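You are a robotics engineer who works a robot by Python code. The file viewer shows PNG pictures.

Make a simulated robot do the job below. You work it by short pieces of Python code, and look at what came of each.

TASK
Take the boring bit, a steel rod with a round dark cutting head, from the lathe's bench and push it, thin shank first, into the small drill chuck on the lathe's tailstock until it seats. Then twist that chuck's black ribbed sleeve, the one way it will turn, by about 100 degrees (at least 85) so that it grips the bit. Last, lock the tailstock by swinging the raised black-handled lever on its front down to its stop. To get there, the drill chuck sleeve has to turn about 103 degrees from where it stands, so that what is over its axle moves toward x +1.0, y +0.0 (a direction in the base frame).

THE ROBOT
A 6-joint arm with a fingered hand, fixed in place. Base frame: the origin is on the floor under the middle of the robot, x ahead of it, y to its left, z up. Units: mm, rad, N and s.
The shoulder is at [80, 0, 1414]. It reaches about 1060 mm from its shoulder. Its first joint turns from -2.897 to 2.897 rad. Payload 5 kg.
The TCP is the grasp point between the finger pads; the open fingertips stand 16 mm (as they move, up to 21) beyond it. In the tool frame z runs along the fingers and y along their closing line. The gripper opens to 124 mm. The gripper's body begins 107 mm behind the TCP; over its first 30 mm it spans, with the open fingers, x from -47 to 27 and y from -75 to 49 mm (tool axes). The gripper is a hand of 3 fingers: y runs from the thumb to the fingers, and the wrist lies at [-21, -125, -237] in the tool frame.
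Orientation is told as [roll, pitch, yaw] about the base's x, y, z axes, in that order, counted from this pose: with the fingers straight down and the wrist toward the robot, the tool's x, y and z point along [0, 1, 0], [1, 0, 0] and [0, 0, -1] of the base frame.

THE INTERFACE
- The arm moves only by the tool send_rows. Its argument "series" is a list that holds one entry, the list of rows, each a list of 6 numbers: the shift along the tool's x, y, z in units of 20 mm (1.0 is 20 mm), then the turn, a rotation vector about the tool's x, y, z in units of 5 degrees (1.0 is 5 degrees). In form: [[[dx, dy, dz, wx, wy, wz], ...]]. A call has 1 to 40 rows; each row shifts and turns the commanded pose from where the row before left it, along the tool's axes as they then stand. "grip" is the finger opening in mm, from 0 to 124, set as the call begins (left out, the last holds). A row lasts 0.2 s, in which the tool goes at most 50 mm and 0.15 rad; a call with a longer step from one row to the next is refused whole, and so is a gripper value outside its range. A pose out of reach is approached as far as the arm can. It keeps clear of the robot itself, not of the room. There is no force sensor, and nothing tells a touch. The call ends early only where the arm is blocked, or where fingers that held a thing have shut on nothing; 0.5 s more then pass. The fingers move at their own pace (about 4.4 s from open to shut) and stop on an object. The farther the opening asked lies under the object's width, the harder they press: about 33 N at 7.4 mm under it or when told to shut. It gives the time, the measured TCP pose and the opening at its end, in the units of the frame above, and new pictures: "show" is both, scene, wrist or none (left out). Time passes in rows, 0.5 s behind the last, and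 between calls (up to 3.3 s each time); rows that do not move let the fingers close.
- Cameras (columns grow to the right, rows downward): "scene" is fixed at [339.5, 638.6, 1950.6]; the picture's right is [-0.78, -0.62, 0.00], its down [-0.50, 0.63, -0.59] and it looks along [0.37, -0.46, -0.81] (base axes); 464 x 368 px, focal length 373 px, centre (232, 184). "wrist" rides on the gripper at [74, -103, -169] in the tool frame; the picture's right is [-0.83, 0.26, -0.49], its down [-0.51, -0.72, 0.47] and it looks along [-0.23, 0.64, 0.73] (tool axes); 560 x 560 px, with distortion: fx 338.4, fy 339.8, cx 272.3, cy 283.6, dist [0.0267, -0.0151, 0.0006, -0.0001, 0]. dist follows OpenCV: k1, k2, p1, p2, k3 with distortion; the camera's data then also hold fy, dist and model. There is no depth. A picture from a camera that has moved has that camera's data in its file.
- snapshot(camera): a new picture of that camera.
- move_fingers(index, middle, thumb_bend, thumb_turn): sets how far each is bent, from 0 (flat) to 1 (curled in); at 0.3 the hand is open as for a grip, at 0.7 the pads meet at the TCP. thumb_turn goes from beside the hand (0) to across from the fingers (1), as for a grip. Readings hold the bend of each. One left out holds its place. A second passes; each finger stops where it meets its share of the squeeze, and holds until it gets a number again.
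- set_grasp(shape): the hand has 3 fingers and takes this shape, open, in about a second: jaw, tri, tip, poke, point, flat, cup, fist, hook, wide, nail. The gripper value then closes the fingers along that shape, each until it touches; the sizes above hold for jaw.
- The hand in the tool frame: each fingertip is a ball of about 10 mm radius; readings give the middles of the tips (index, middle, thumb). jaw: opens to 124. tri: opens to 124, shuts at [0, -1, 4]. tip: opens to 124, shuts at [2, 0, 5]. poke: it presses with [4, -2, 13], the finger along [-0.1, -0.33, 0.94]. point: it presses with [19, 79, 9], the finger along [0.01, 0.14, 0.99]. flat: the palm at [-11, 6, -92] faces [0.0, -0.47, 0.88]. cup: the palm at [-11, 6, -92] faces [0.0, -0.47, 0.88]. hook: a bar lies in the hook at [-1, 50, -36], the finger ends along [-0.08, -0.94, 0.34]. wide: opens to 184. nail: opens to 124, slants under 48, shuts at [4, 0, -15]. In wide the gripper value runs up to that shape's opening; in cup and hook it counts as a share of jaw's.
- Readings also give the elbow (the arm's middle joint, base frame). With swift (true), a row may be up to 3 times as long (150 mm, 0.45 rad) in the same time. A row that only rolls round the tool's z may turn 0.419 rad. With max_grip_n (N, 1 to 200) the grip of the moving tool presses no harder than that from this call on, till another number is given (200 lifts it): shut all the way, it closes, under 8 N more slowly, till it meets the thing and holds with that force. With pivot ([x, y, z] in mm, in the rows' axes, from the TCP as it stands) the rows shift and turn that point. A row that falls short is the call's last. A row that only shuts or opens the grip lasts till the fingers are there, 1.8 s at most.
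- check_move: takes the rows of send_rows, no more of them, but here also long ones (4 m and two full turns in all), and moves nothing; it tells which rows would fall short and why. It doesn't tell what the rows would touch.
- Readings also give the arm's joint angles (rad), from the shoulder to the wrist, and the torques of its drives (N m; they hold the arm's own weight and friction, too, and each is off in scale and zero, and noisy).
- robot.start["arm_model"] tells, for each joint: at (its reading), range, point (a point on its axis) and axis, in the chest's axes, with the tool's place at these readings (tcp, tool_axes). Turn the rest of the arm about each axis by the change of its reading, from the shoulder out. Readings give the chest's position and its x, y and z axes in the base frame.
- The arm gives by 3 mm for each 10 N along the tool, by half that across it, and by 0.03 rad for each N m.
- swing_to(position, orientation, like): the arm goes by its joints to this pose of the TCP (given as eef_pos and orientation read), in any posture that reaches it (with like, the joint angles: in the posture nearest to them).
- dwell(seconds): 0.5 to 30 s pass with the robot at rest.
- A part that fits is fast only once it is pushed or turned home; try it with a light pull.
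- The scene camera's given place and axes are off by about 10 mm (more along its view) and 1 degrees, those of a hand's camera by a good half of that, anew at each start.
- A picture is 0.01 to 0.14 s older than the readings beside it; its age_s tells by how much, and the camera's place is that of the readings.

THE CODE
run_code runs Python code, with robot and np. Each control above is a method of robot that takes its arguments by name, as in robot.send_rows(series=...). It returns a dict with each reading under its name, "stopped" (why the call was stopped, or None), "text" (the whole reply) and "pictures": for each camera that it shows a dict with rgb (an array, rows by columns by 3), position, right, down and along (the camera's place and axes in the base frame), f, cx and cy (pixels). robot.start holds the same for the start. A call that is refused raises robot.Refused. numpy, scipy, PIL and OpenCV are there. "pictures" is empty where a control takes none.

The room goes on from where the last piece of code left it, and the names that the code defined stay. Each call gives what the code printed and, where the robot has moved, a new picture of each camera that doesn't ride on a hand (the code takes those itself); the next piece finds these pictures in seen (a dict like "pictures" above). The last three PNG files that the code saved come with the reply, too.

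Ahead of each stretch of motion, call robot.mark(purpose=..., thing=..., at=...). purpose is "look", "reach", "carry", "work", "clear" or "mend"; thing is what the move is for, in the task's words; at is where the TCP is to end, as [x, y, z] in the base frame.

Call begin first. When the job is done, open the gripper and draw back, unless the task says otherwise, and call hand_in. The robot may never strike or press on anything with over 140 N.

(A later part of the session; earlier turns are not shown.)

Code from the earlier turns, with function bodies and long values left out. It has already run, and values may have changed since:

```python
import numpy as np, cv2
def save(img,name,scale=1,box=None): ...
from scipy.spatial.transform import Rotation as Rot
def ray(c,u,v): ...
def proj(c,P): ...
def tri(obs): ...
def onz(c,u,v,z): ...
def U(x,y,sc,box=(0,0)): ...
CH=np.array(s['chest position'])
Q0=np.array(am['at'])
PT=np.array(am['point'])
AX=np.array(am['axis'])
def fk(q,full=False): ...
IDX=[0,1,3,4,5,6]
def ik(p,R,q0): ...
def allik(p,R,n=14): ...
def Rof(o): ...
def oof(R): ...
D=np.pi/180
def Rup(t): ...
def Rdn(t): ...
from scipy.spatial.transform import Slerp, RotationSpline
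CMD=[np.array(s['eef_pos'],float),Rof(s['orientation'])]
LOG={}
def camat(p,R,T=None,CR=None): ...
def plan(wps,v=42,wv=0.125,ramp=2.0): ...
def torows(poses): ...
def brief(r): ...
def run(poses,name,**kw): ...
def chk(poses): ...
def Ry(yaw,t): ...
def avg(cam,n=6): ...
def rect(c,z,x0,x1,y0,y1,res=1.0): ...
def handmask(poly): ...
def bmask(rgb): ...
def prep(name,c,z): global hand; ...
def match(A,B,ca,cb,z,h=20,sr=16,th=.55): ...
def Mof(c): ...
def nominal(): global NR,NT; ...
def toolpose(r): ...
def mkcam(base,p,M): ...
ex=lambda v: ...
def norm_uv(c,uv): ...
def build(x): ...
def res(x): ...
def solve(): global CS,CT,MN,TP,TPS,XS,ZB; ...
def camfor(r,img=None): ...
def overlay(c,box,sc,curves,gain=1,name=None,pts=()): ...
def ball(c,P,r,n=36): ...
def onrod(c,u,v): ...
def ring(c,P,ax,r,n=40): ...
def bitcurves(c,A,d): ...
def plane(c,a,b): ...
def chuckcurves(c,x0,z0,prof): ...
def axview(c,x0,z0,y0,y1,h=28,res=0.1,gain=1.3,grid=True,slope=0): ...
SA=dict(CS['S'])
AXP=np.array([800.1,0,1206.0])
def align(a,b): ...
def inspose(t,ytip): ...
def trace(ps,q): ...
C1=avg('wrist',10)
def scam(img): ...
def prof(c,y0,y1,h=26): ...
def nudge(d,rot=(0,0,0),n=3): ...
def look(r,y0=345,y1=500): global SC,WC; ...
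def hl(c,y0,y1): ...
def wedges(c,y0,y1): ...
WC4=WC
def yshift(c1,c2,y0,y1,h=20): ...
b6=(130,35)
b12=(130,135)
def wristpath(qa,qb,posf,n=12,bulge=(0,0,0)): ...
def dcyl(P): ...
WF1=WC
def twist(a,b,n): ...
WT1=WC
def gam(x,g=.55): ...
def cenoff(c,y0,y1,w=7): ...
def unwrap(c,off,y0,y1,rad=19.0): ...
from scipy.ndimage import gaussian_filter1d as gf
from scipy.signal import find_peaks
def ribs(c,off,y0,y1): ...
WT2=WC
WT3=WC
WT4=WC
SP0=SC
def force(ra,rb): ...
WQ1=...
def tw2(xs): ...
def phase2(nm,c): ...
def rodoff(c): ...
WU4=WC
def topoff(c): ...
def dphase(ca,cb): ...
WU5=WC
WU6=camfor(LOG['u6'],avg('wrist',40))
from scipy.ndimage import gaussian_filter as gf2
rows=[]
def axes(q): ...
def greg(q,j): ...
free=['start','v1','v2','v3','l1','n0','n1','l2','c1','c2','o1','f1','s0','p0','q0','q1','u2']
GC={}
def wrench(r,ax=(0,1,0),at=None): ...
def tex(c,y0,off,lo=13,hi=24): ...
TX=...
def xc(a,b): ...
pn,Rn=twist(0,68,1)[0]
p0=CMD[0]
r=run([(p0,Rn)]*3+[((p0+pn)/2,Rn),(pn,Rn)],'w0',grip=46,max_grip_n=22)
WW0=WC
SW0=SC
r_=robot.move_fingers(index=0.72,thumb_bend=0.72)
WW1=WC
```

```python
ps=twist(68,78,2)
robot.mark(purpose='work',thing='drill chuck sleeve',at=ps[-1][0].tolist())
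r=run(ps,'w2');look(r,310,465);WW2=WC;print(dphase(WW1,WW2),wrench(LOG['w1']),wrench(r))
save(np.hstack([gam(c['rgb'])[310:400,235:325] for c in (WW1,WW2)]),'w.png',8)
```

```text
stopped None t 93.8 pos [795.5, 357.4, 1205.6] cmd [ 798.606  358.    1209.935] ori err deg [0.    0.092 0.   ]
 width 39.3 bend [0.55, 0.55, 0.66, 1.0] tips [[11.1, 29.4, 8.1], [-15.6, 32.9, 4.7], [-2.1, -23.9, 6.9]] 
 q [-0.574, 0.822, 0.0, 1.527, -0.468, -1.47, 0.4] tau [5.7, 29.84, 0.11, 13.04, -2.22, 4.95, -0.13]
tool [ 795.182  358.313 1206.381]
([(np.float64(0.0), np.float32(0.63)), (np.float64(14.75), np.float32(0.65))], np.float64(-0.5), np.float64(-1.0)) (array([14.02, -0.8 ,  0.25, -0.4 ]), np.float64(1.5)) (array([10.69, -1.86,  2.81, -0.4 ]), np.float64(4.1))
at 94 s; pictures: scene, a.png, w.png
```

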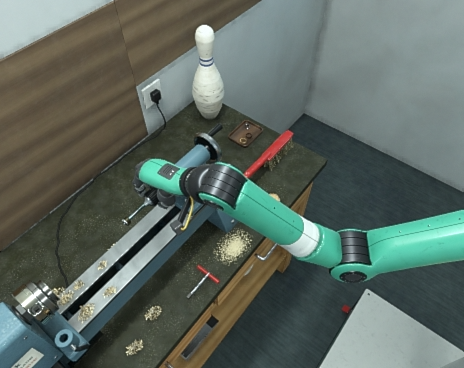

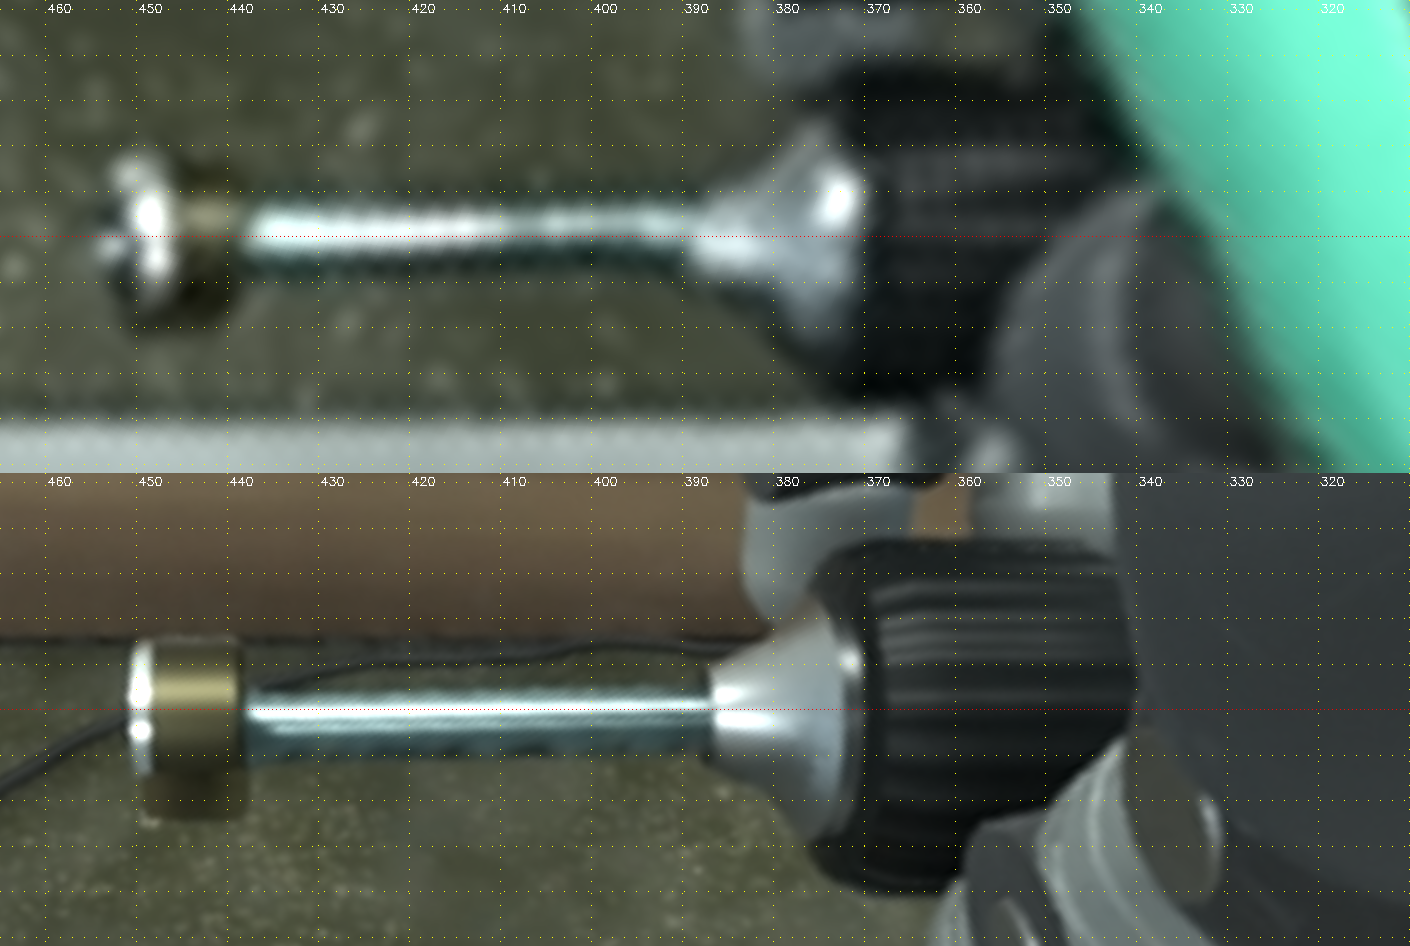

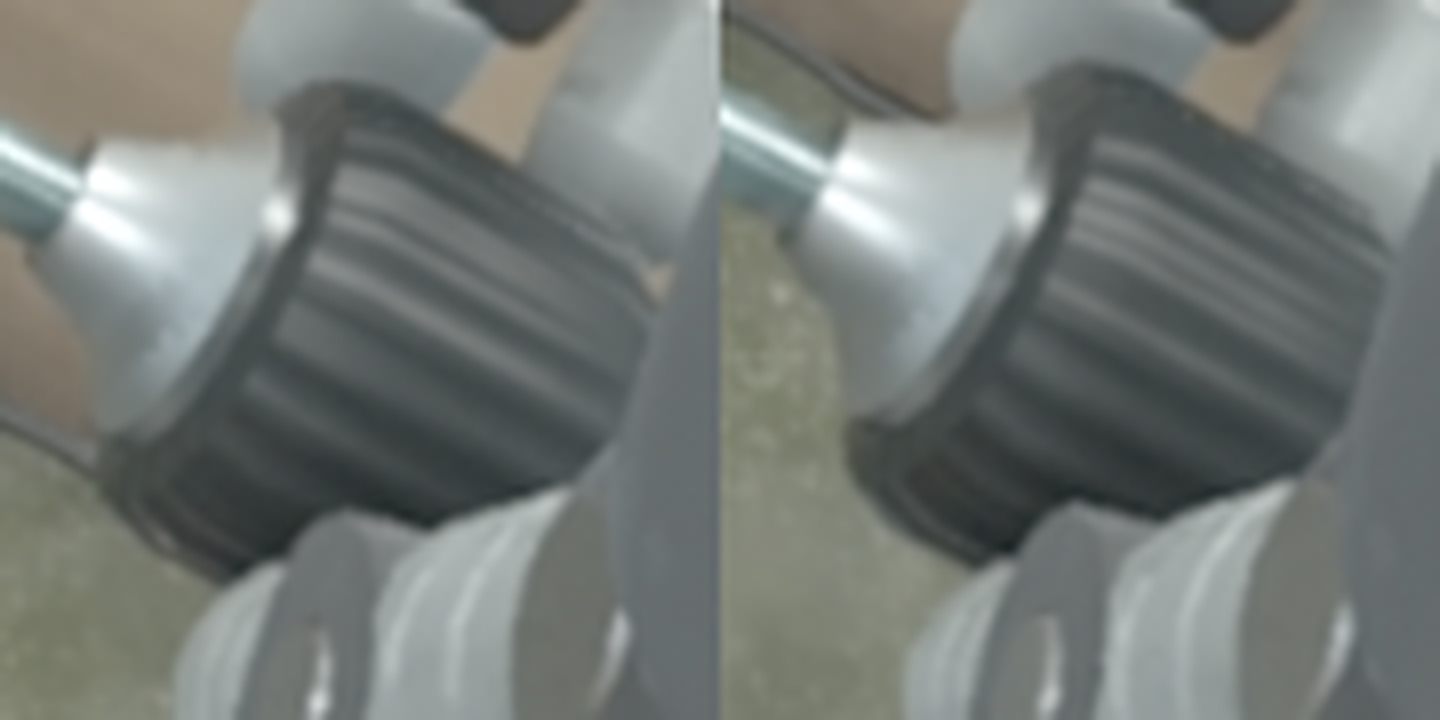

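```python
GP=np.array([0,-1.3,3.0]);PIV=np.array([799.2,365,1205.8])
p0,R_=CMD;pn,Rn=twist(0,78,1)[0]
robot.mark(purpose='work',thing='drill chuck sleeve',at=twist(0,87,1)[0][0].tolist())
r=run([(p0,Rn)]*2+[((p0+pn)/2,Rn),(pn,Rn)],'x0',grip=45,max_grip_n=24);look(r,310,465);WX0=WC
print(dphase(WW2,WX0))
r=run([(pn,Rn)]*4+twist(78,87,2),'x1',grip=0);look(r,310,465);WX1=WC
print(dphase(WX0,WX1),wrench(r))
save(np.hstack([gam(c['rgb'])[310:400,235:325] for c in (WX0,WX1)]),'w.png',8)
```

```text
stopped None t 95.8 pos [799.7, 364.5, 1208.0] cmd [ 799.452  365.    1209.06 ] ori err deg [-0.054 -0.137  0.153]
 width 46.4 bend [0.55, 0.55, 0.55, 1.0] tips [[8.1, 31.6, 4.9], [-16.2, 32.6, 5.5], [-0.5, -34.3, 4.0]] 
 q [-0.576, 0.836, 0.0, 1.503, -0.471, -1.457, 0.403] tau [-0.11, 25.96, -0.3, 11.54, -0.79, 2.66, 0.01]
tool [ 800.508  364.066 1208.189]
([(np.float64(0.25), np.float32(0.89)), (np.float64(14.75), np.float32(0.35))], np.float64(-1.0), np.float64(-0.1))
stopped None t 98.1 pos [801.9, 364.0, 1206.8] cmd [ 799.959  365.    1208.98 ] ori err deg [-0.282 -0.37  -0.108]
 width 31.4 bend [0.62, 0.61, 0.58, 1.0] tips [[7.9, 23.1, 3.7], [-16.4, 24.2, 3.5], [-0.8, -29.5, 3.4]] 
 q [-0.553, 0.929, 0.0, 1.389, -0.4, -1.573, 0.393] tau [0.45, 27.23, -0.22, 11.54, -0.63, 1.1, -0.02]
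tool [ 801.644  364.126 1206.461]
([(np.float64(-0.5), np.float32(0.76)), (np.float64(14.5), np.float32(0.47))], np.float64(-0.1), np.float64(-0.7)) (array([-2.64, -1.87,  1.67,  0.7 ]), np.float64(1.7))
at 98 s; pictures: scene, a.png, w.png
```

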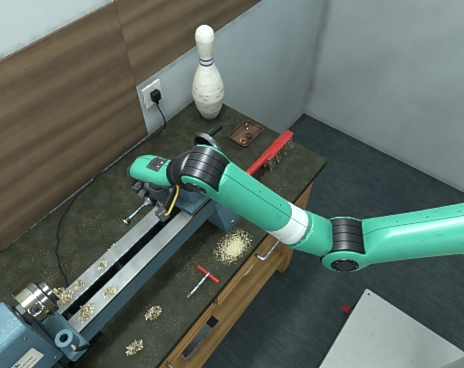

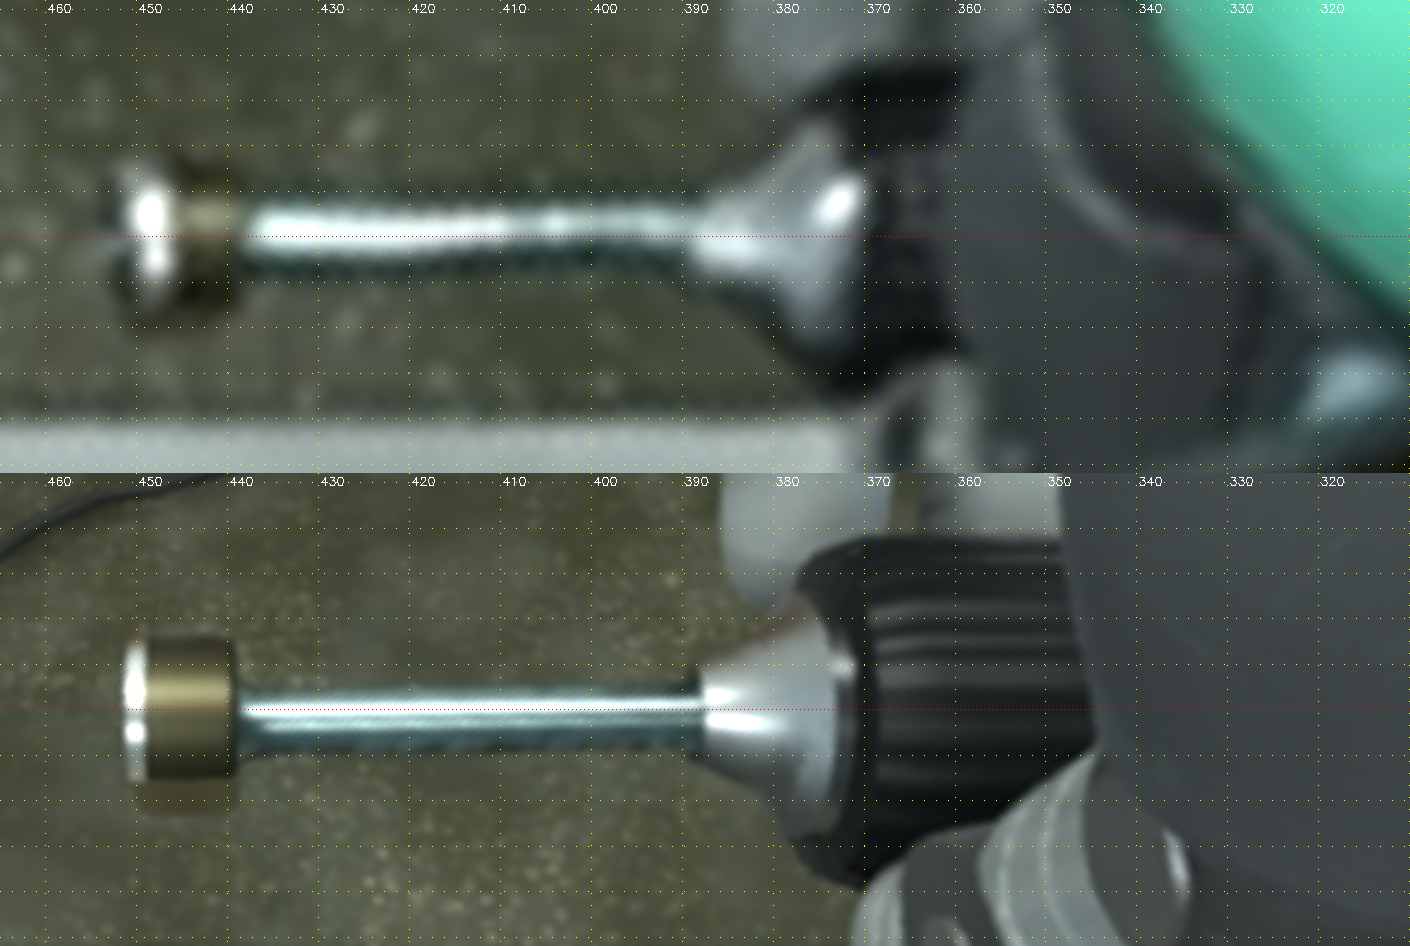

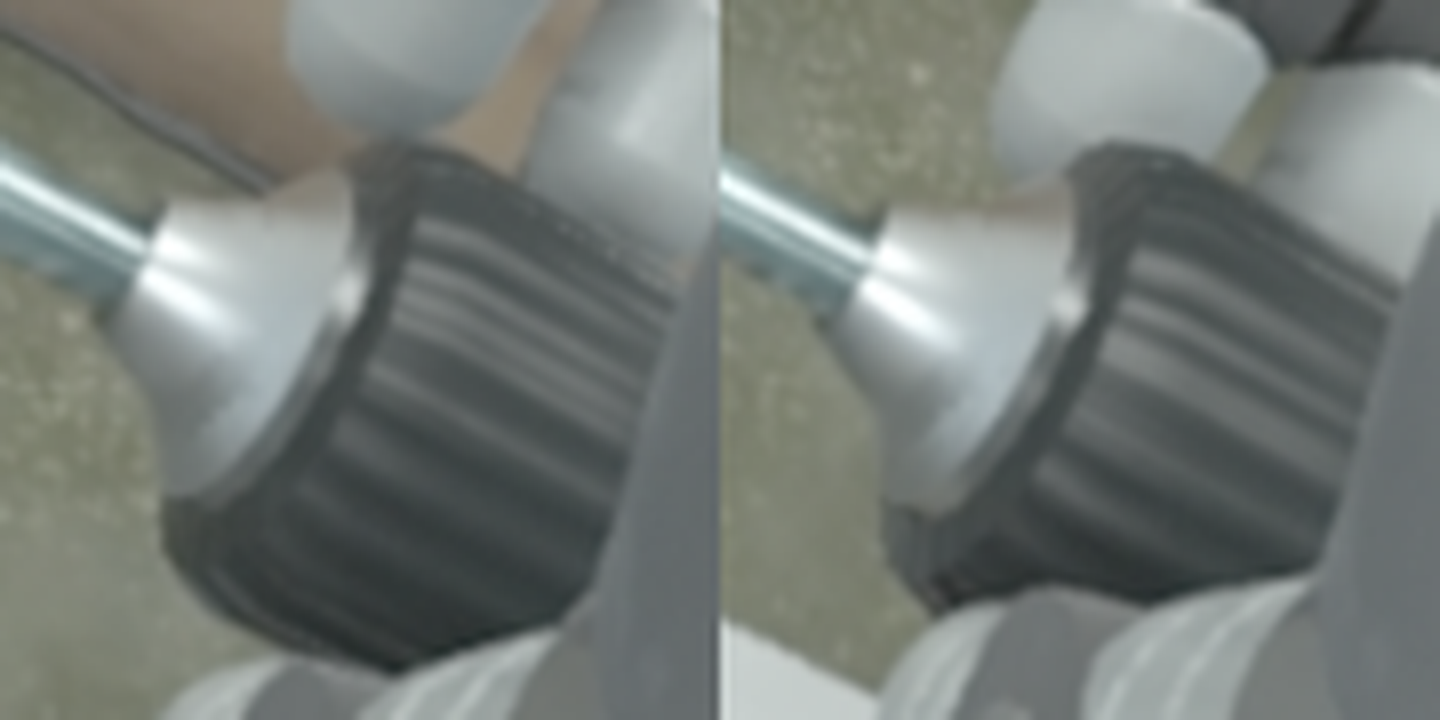

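```python
def shifted(c,dy):
    c=dict(c);c['position']=c['position']+[0,dy,0];return c
for n,a,b,f in [('top',(1045,440),(530,695),(984,866)),('handle bottom',(1015,595),(365,850),(984,982))]:
    print(n,tri([(shifted(CS['S'],-4.8),*U(*a,12,b12)),(shifted(CS['W1'],-4.8),*U(*b,6,b6)),(shifted(WF1,-1.8),*U(*f,2))]))
LP=np.array([727.5,234.6,1124.]);PH0=18.5;GL=np.array([0,-1.3,2.5])
def lever(ph,t=58,rad=68):
    R=ex([ph-90,0,0])@Rdn(t);return LP+rad*np.array([0,-np.sin(ph*D),np.cos(ph*D)])-R@GL,R
for t in (45,58,70):
    q=LOG['x1']['joint angles']
    for ph in (18.5,35,50,65,80,95,110):
        q,e=ik(*lever(ph,t),q);print(t,ph,q.round(2),round(e,1),fk(q,True)[2][5].round())
```

```text
top (array([ 725.803,  204.465, 1211.844]), [1.57, 0.77, 1.5])
handle bottom (array([ 726.167,  217.932, 1170.748]), [0.34, 0.34, 0.59])
45 18.5 [-0.63  0.33  0.    1.92 -0.96 -1.01 -0.56] 0.0 [ 470.  284. 1235.]
45 35 [-0.57  0.3   0.    1.99 -0.84 -1.02 -0.37] 0.0 [ 470.  251. 1244.]
45 50 [-0.51  0.27  0.    2.04 -0.73 -1.01 -0.19] 0.0 [ 470.  219. 1245.]
45 65 [-0.45  0.23  0.    2.08 -0.63 -0.98  0.01] 0.0 [ 470.  188. 1236.]
45 80 [-0.39  0.18  0.    2.09 -0.53 -0.92  0.22] 0.0 [ 470.  161. 1221.]
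45 95 [-0.34  0.14  0.    2.08 -0.45 -0.84  0.44] 0.0 [ 470.  138. 1198.]
45 110 [-0.31  0.09  0.    2.05 -0.38 -0.74  0.67] 0.0 [ 470.  122. 1171.]
58 18.5 [-0.54  0.22  0.    2.02 -0.69 -0.77 -0.72] 0.0 [ 458.  227. 1216.]
58 35 [-0.49  0.18  0.    2.05 -0.66 -0.73 -0.46] 0.0 [ 458.  202. 1210.]
58 50 [-0.45  0.15  0.    2.07 -0.65 -0.68 -0.19] 0.0 [ 458.  181. 1199.]
58 65 [-0.41  0.11  0.    2.06 -0.67 -0.63  0.1 ] 0.0 [ 458.  163. 1182.]
58 80 [-0.38  0.08  0.    2.04 -0.71 -0.58  0.42] 0.0 [ 458.  150. 1162.]
58 95 [-0.37  0.05  0.    2.01 -0.8  -0.53  0.77] 0.0 [ 458.  144. 1139.]
58 110 [-0.36  0.03  0.    1.96 -0.91 -0.51  1.16] 0.0 [ 458.  143. 1115.]
70 18.5 [-0.43  0.14  0.    2.07 -0.28 -0.57 -1.04] 0.0 [ 460.  174. 1198.]
70 35 [-0.39  0.1   0.    2.06 -0.34 -0.44 -0.69] 0.0 [ 460.  155. 1178.]
70 50 [-0.37  0.07  0.    2.03 -0.52 -0.34 -0.27] 0.0 [ 460.  144. 1155.]
70 65 [-0.35  0.04  0.    1.99 -0.86 -0.29  0.33] 0.0 [ 460.  139. 1131.]
70 80 [-0.36  0.02  0.    1.94 -1.28 -0.3   0.99] 0.0 [ 460.  141. 1106.]
70 95 [-0.38  0.02  0.    1.89 -1.54 -0.38  1.51] 0.0 [ 460.  149. 1082.]
70 110 [-0.41  0.02  0.    1.83 -1.65 -0.49  1.87] 0.0 [ 460.  162. 1062.]
at 98 s; pictures: none, as the robot has not moved
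```

```python
LP=np.array([727,234.0,1124.]);TL=55
pl,Rl=lever(PH0,TL);pp=pl-Rl[:,2]*48
p0,R_=CMD;sl_=Slerp([0,1],Rot.from_matrix([R_,Rl]))
ps=[(p0,R_)]*4+plan([(p0-R_[:,2]*42,sl_(.12).as_matrix()),((715,320,1240),sl_(.6).as_matrix()),(pp,Rl)],v=24,wv=.13,ramp=1)
SPH=[((8,36,5),10),((-16,36,5),10),((8,48,-15),11),((-16,52,-10),11),((0,-38,4),11),((0,-50,-20),12)]
def dlev(P):
    u=np.array([0,-np.sin(PH0*D),np.cos(PH0*D)]);k=np.clip((P-LP)@u,0,92);return np.linalg.norm(P-LP-k*u)-9
print([round(min(min(dcyl(p+R@np.array(c)-[3,0,0]),dlev(p+R@np.array(c)))-r_ for c,r_ in SPH)) for p,R in ps])
t=robot.check_move(series=[torows(ps)]);print(t['text'])
if 'every row' in t['text']:
    robot.mark(purpose='clear',thing='drill chuck sleeve',at=(p0-R_[:,2]*42).tolist())
    r=run(ps[:3],'y0',grip=54);WY0=camfor(r,avg('wrist',8));print(dphase(WX1,WY0))
    robot.mark(purpose='reach',thing='tailstock lock lever',at=pl.tolist())
    r=run(ps[4:],'y1');WY1=camfor(r,avg('wrist',8));SY1=scam(avg('scene',16))
    def levcurves(c,ph):
        u=np.array([0,-np.sin(ph*D),np.cos(ph*D)]);return [ring(c,LP+k*u,u,r_,24) for k,r_ in ((0,4),(25,4),(49,8),(92,8))]
    overlay(WY1,(0,0,560,560),2,levcurves(WY1,PH0),1,'w.png')
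    save(np.vstack([axview(c,AXP[0],AXP[2],310,465,h=26,res=.11,gain=1.3)[0] for c in (SA,SY1)]),'a.png')
```

```text
[7, 7, 7, 7, 7, 18, 25, 20, 19, 23, 31, 39, 47, 49, 45, 39, 39]
every row is in reach
fingertips at the last pose, as now bent (base frame): [[704.0, 258.0, 1195.0], [704.0, 251.0, 1218.0], [673.0, 215.0, 1189.0]]
stopped None t 99.9 pos [800.9, 362.8, 1208.0] cmd [ 799.959  365.    1208.98 ] ori err deg [-0.169 -0.027  0.027]
 width 54.1 bend [0.53, 0.53, 0.53, 1.0] tips [[9.6, 35.1, 5.1], [-15.6, 36.1, 5.3], [0.3, -39.2, 4.4]] 
 q [-0.552, 0.932, 0.0, 1.388, -0.396, -1.58, 0.393] tau [-0.51, 27.98, 0.4, 11.39, -0.68, 2.25, 0.04]
([(np.float64(2.5), np.float32(0.86)), (np.float64(16.25), np.float32(0.28))], np.float64(-0.7), np.float64(-0.5))
stopped None t 102.9 pos [686.8, 239.9, 1196.9] cmd [ 686.378  240.902 1198.015] ori err deg [-0.228 -0.025 -0.029]
 width 54.1 bend [0.53, 0.53, 0.53, 1.0] tips [[9.6, 35.1, 5.1], [-15.6, 36.1, 5.3], [0.3, -39.2, 4.4]] 
 q [-0.661, 0.216, 0.0, 2.07, -0.843, -0.908, -0.653] tau [-0.93, 16.51, -0.06, 12.02, -1.09, 2.51, 0.03]
at 103 s; pictures: scene, w.png, a.png
```

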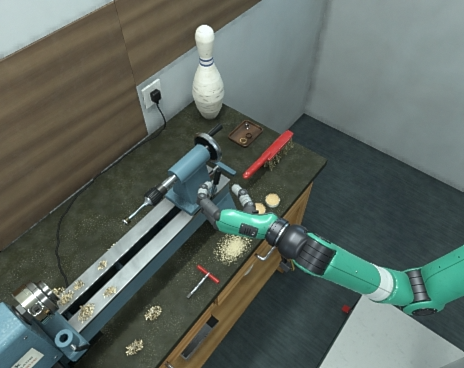

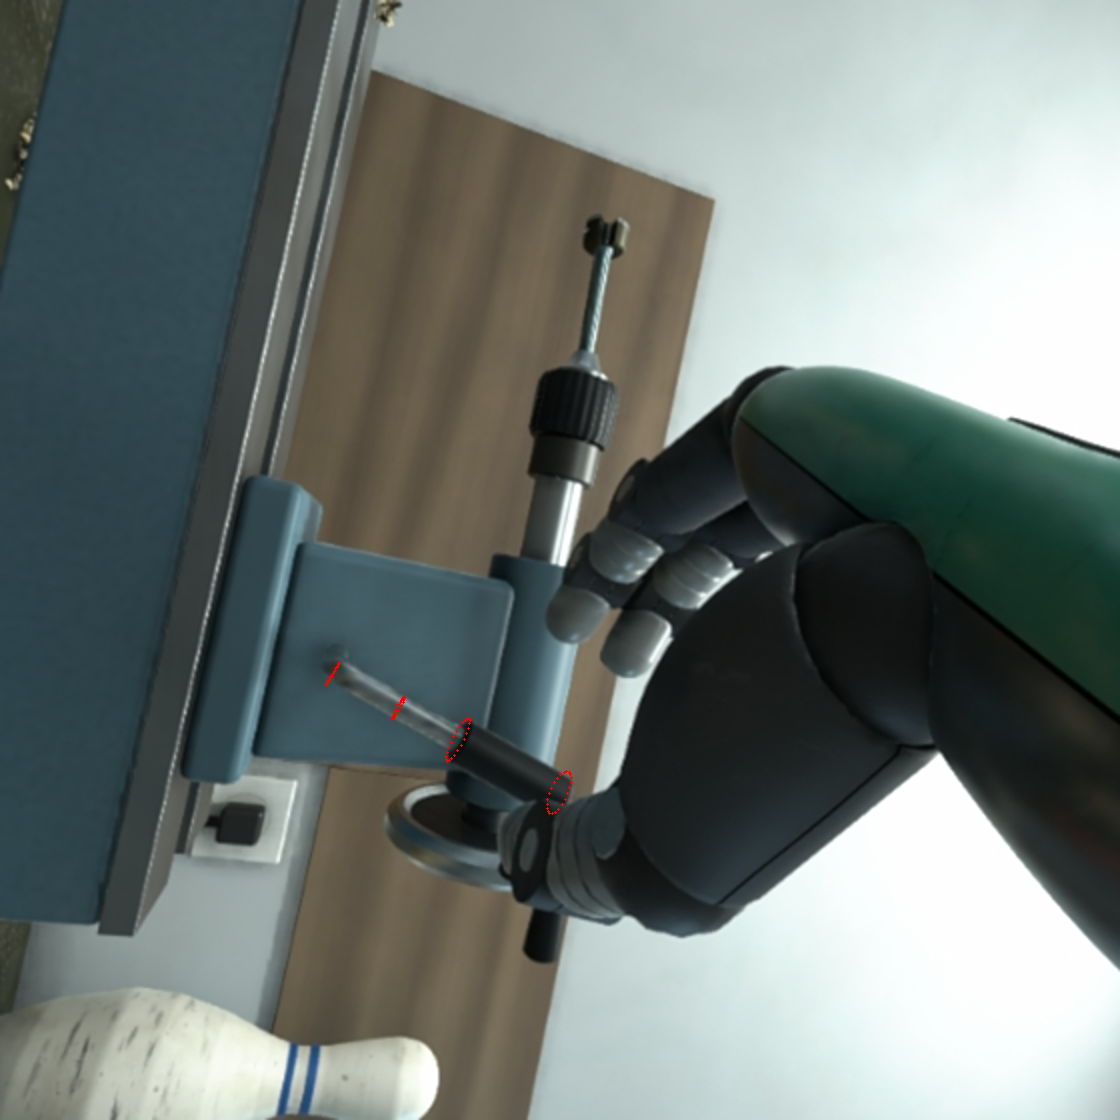

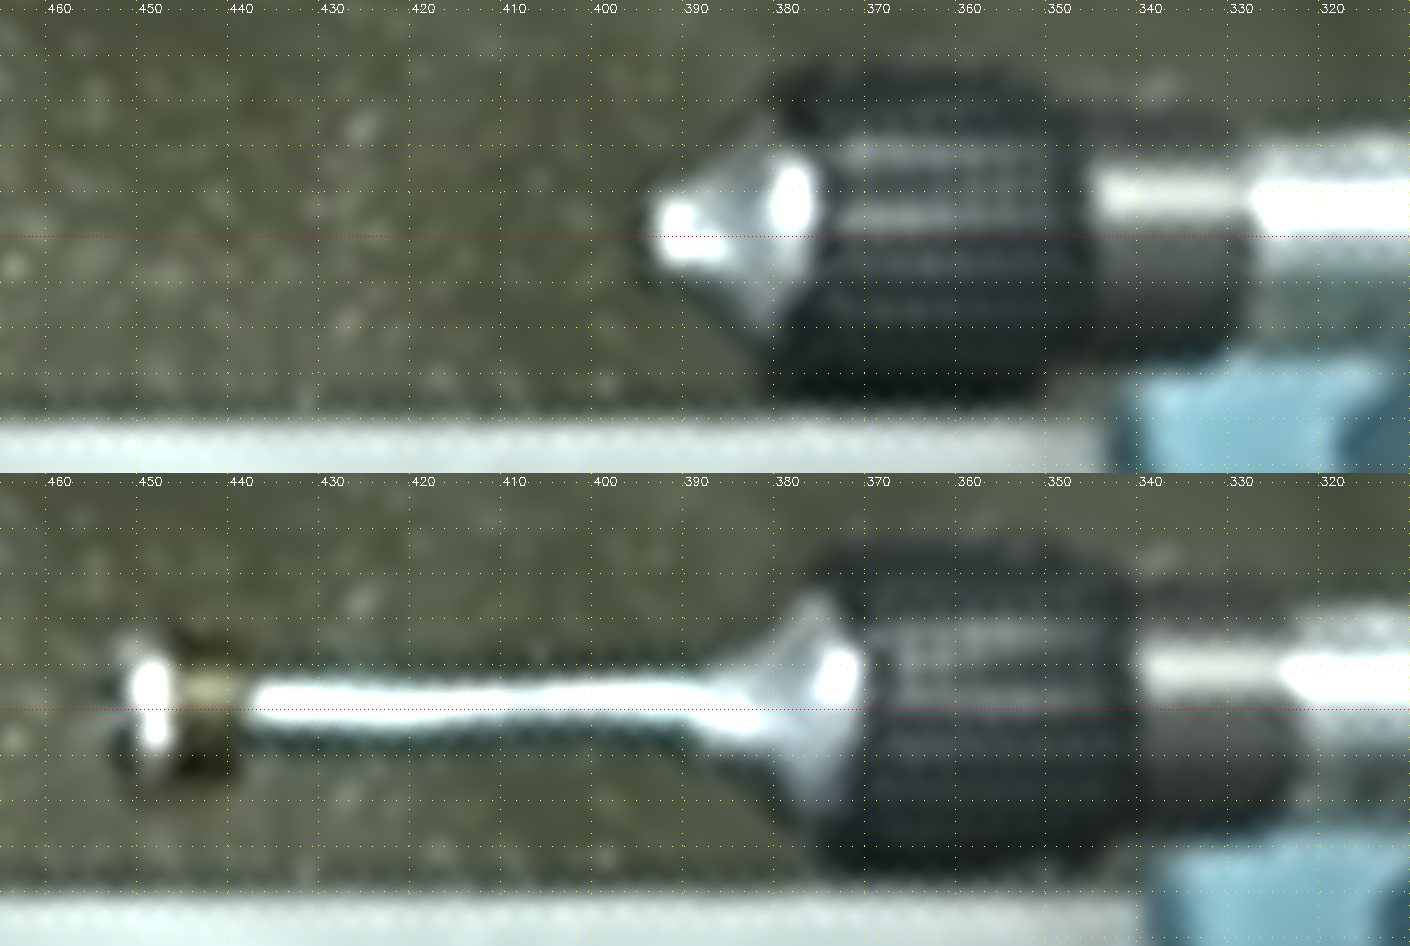

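```python
OFS=np.array([-.4,1,1.0])
def lev(ph):
    p,R=lever(ph,TL);return p+OFS,R
ps=plan([lev(PH0)],v=12,ramp=1)
r=run(ps,'y2',grip=30)
robot.mark(purpose='work',thing='tailstock lock lever',at=lev(90)[0].tolist())
r=run([lev(PH0)]*4+[lev(a) for a in (22,28,35,42,48)],'y3',grip=0,max_grip_n=18)
def levview(c,res=.25):
    Yg,Zg=np.meshgrid(np.arange(270,110,-res),np.arange(1235,1065,-res));P=np.stack([0*Yg+727,Yg,Zg],2)
    uv=proj(c,P.reshape(-1,3)).reshape(*Yg.shape,2).astype(np.float32)
    im=gam(cv2.remap(np.asarray(c['rgb'],np.float32),uv[...,0],uv[...,1],cv2.INTER_CUBIC),.75).astype(np.uint8).copy()
    for a in range(0,131,10):
        for k in range(20,104,4):
            j,i=int((1235-LP[2]-k*np.cos(a*D))/res),int((270-LP[1]+k*np.sin(a*D))/res)
            if 0<=j<im.shape[0]-1: im[j:j+2,i:i+2]=(255,0,0) if a%30==0 else (255,255,0)
    return im
def llook(r):
    global WC,SC
    WC=camfor(r,avg('wrist',8));SC=scam(avg('scene',12))
    print('wheel',yshift(SY1,SC,322,384,15),'wrench',wrench(r,(1,0,0),r['eef_pos']))
    save(np.hstack([levview(WY1),levview(WC)]),'a.png');save(WC['rgb'],'w.png',2)
llook(r)
```

```text
stopped None t 104.4 pos [725.5, 214.9, 1189.7] cmd [ 725.298  215.793 1190.279] ori err deg [-0.129  0.109 -0.214]
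 width 27.3 bend [0.62, 0.61, 0.62, 1.0] tips [[8.8, 21.1, 4.3], [-15.5, 24.1, 4.0], [-0.1, -23.6, 2.8]] 
 q [-0.564, 0.244, 0.0, 2.009, -0.761, -0.833, -0.684] tau [-0.18, 16.64, -0.25, 11.81, -0.81, 2.71, -0.04]
stopped None t 107.6 pos [726.8, 185.7, 1172.1] cmd [ 725.298  186.138 1172.358] ori err deg [-0.072  0.049  0.175]
 width 8.8 bend [0.68, 0.68, 0.65, 1.0] tips [[8.7, 11.5, 5.3], [-14.9, 12.1, 4.9], [-0.4, -17.9, 2.9]] 
 q [-0.468, 0.183, 0.0, 2.066, -0.663, -0.77, -0.236] tau [3.85, 14.54, -0.11, 13.13, -1.72, 1.53, -0.02]
wheel (np.float64(-0.1), 1.0) wrench (array([-1.81, -6.88, -0.77,  0.39]), np.float64(2.0))
at 108 s; pictures: scene, a.png, w.png
```

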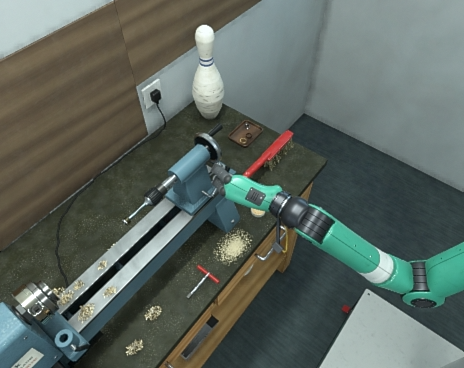

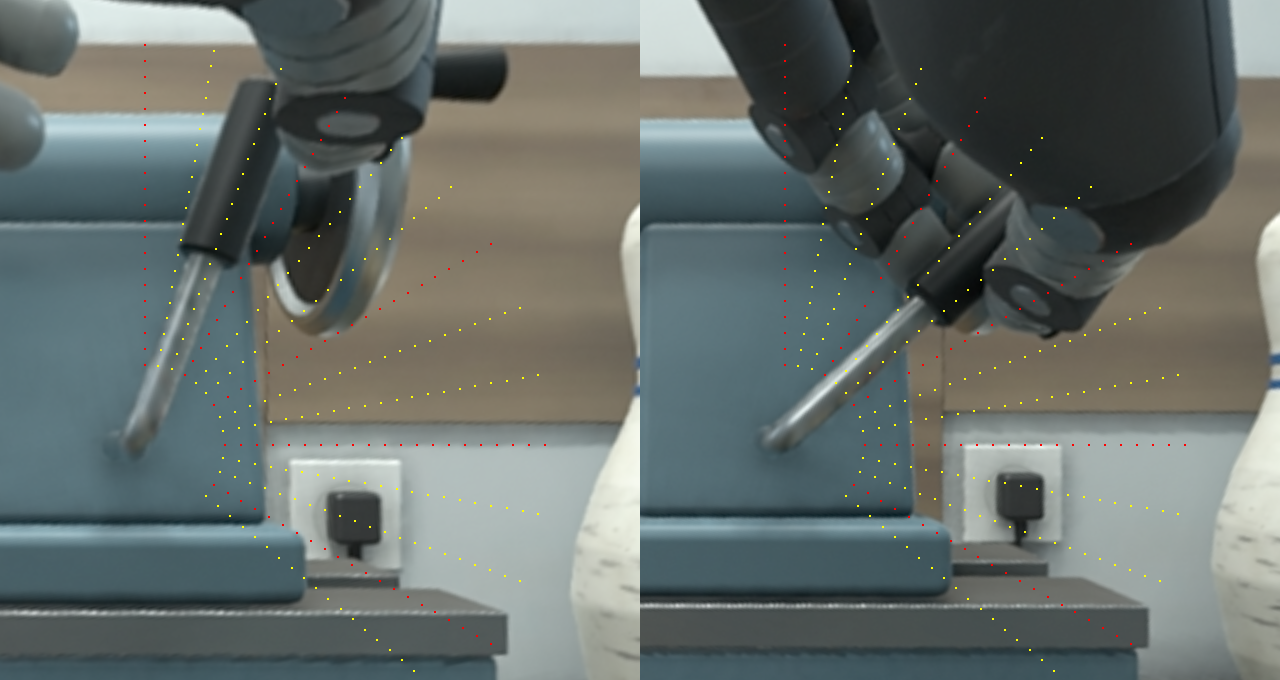

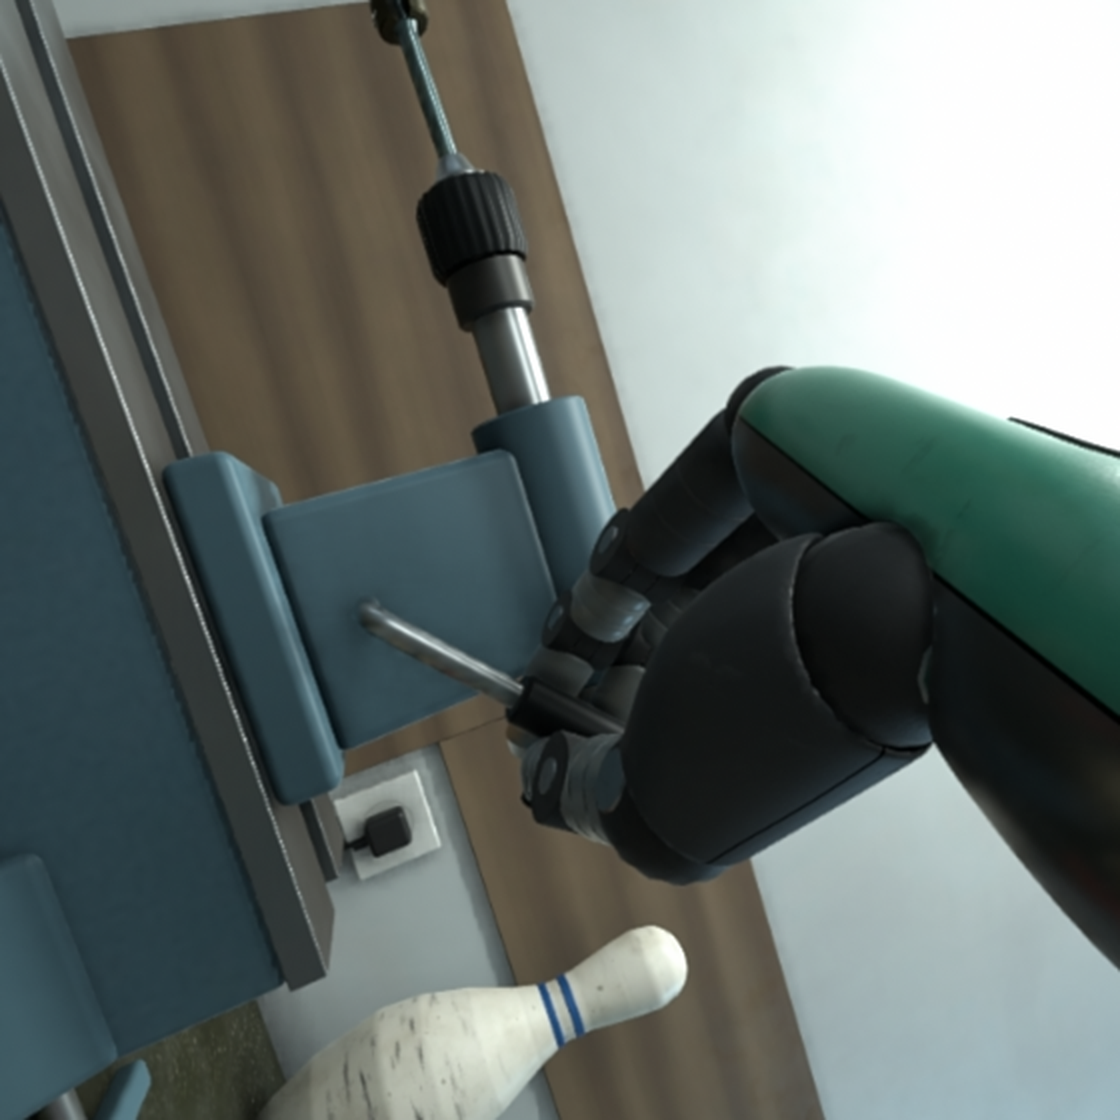

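```python
OFS=np.array([-.4,2,1.0])
r=run([lev(a) for a in (54,61,68,75,82)],'y4');llook(r)
```

```text
stopped None t 109.0 pos [726.0, 167.6, 1136.8] cmd [ 725.298  169.01  1136.938] ori err deg [-0.113 -0.071 -0.241]
 width 8.8 bend [0.68, 0.68, 0.65, 1.0] tips [[8.7, 11.0, 4.6], [-15.7, 12.8, 4.7], [-1.0, -18.2, 3.3]] 
 q [-0.379, 0.099, 0.0, 2.056, -0.651, -0.651, 0.389] tau [-1.54, 12.39, -0.36, 10.74, -0.22, 1.66, 0.1]
wheel (np.float64(-0.1), 0.99) wrench (array([ 0.46,  1.34, -4.32,  0.11]), np.float64(3.9))
at 109 s; pictures: scene, a.png, w.png
```

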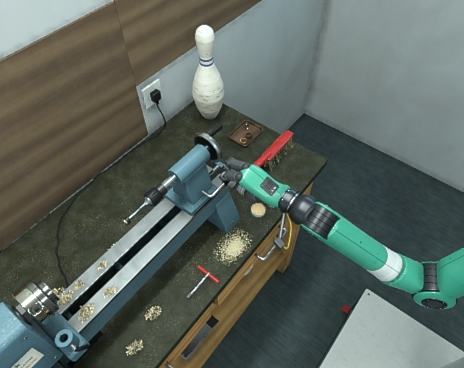

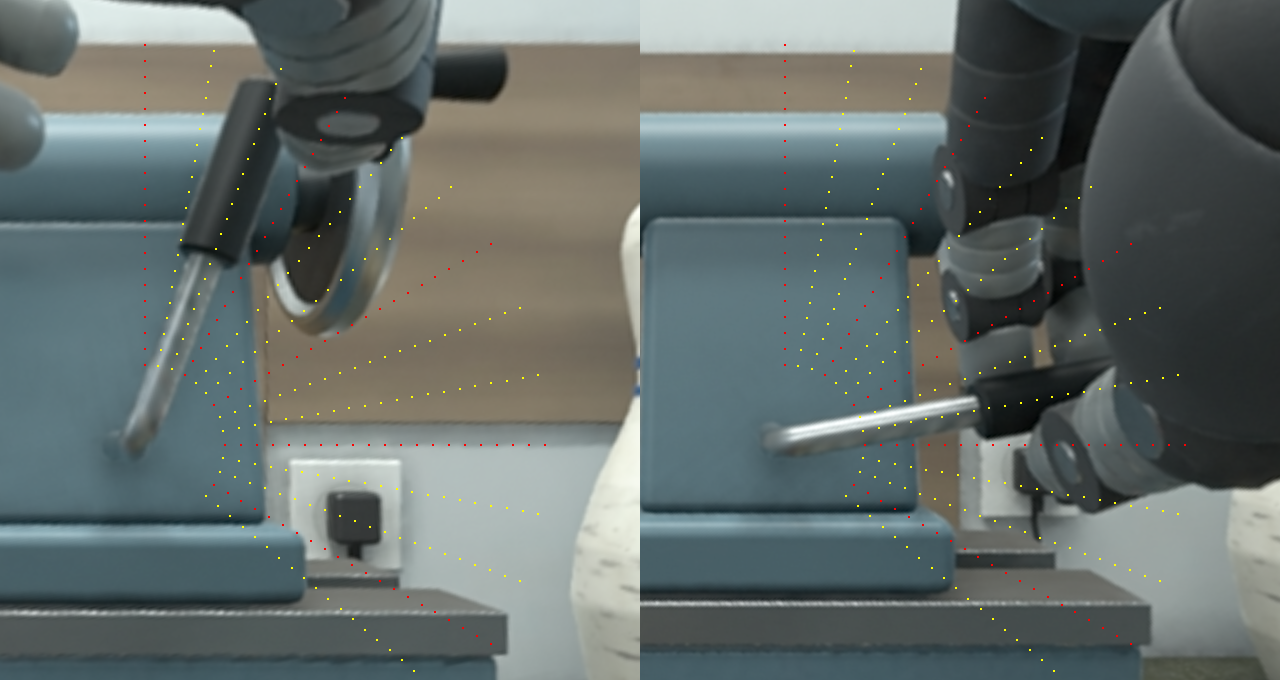

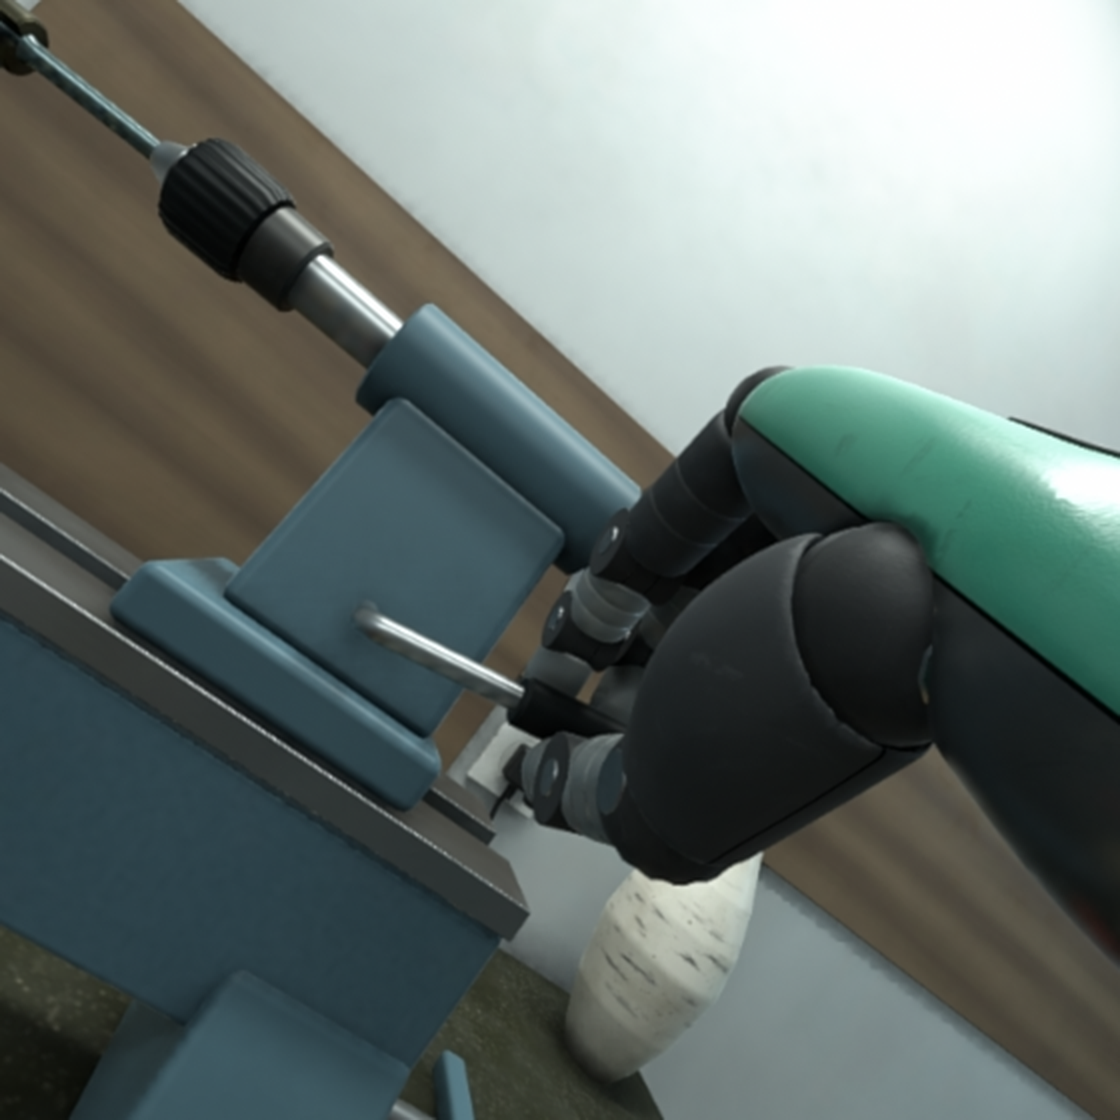

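```python
a=82
while a<118:
    r=run([lev(a+4.5),lev(a+9)],'y5_%d'%a,show='wrist');a+=9
    F=wrench(r,(1,0,0),r['eef_pos'])[0][:3];ft=F@[0,-np.cos(a*D),-np.sin(a*D)];print(a,F,ft)
    if ft>10: break
ALEV=a;llook(r)
```

```text
stopped None t 109.7 pos [726.5, 165.8, 1126.4] cmd [ 725.298  167.967 1126.312] ori err deg [-0.409 -0.065 -0.072]
 width 8.8 bend [0.68, 0.68, 0.65, 1.0] tips [[8.9, 11.5, 6.1], [-15.7, 12.8, 4.7], [-1.0, -18.2, 3.3]] 
 q [-0.363, 0.077, 0.0, 2.04, -0.665, -0.616, 0.565] tau [-2.23, 11.58, -0.15, 10.82, -0.11, 2.07, 0.07]
91 [ 0.14  2.78 -4.17] 4.217882578697799
stopped None t 110.6 pos [728.5, 166.9, 1116.3] cmd [ 725.298  168.599 1115.653] ori err deg [-0.173 -0.102  0.095]
 width 9.0 bend [0.67, 0.67, 0.65, 1.0] tips [[8.8, 12.2, 5.8], [-15.0, 13.8, 4.9], [-0.7, -11.0, 1.6]] 
 q [-0.349, 0.065, 0.0, 2.014, -0.684, -0.581, 0.757] tau [-3.54, 8.7, -0.31, 10.28, 0.3, 0.89, -0.15]
100 [-5.5   2.54 -7.26] 7.590770658142633
stopped None t 111.5 pos [730.1, 170.2, 1108.8] cmd [ 725.298  170.891 1105.224] ori err deg [ 0.142 -0.068  0.492]
 width 7.4 bend [0.66, 0.7, 0.67, 1.0] tips [[9.3, 14.5, 6.1], [-14.9, 11.0, 3.8], [0.5, -4.7, -1.0]] 
 q [-0.34, 0.056, 0.0, 1.991, -0.702, -0.552, 0.946] tau [-5.0, 3.67, -0.34, 7.7, 0.5, -0.84, -0.37]
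109 [-10.7    1.98 -13.22] 13.14438051524814
wheel (np.float64(-0.1), 0.99) wrench (array([-10.7 ,   1.98, -13.22,   0.12]), np.float64(10.4))
at 111 s; pictures: scene, a.png, w.png
```

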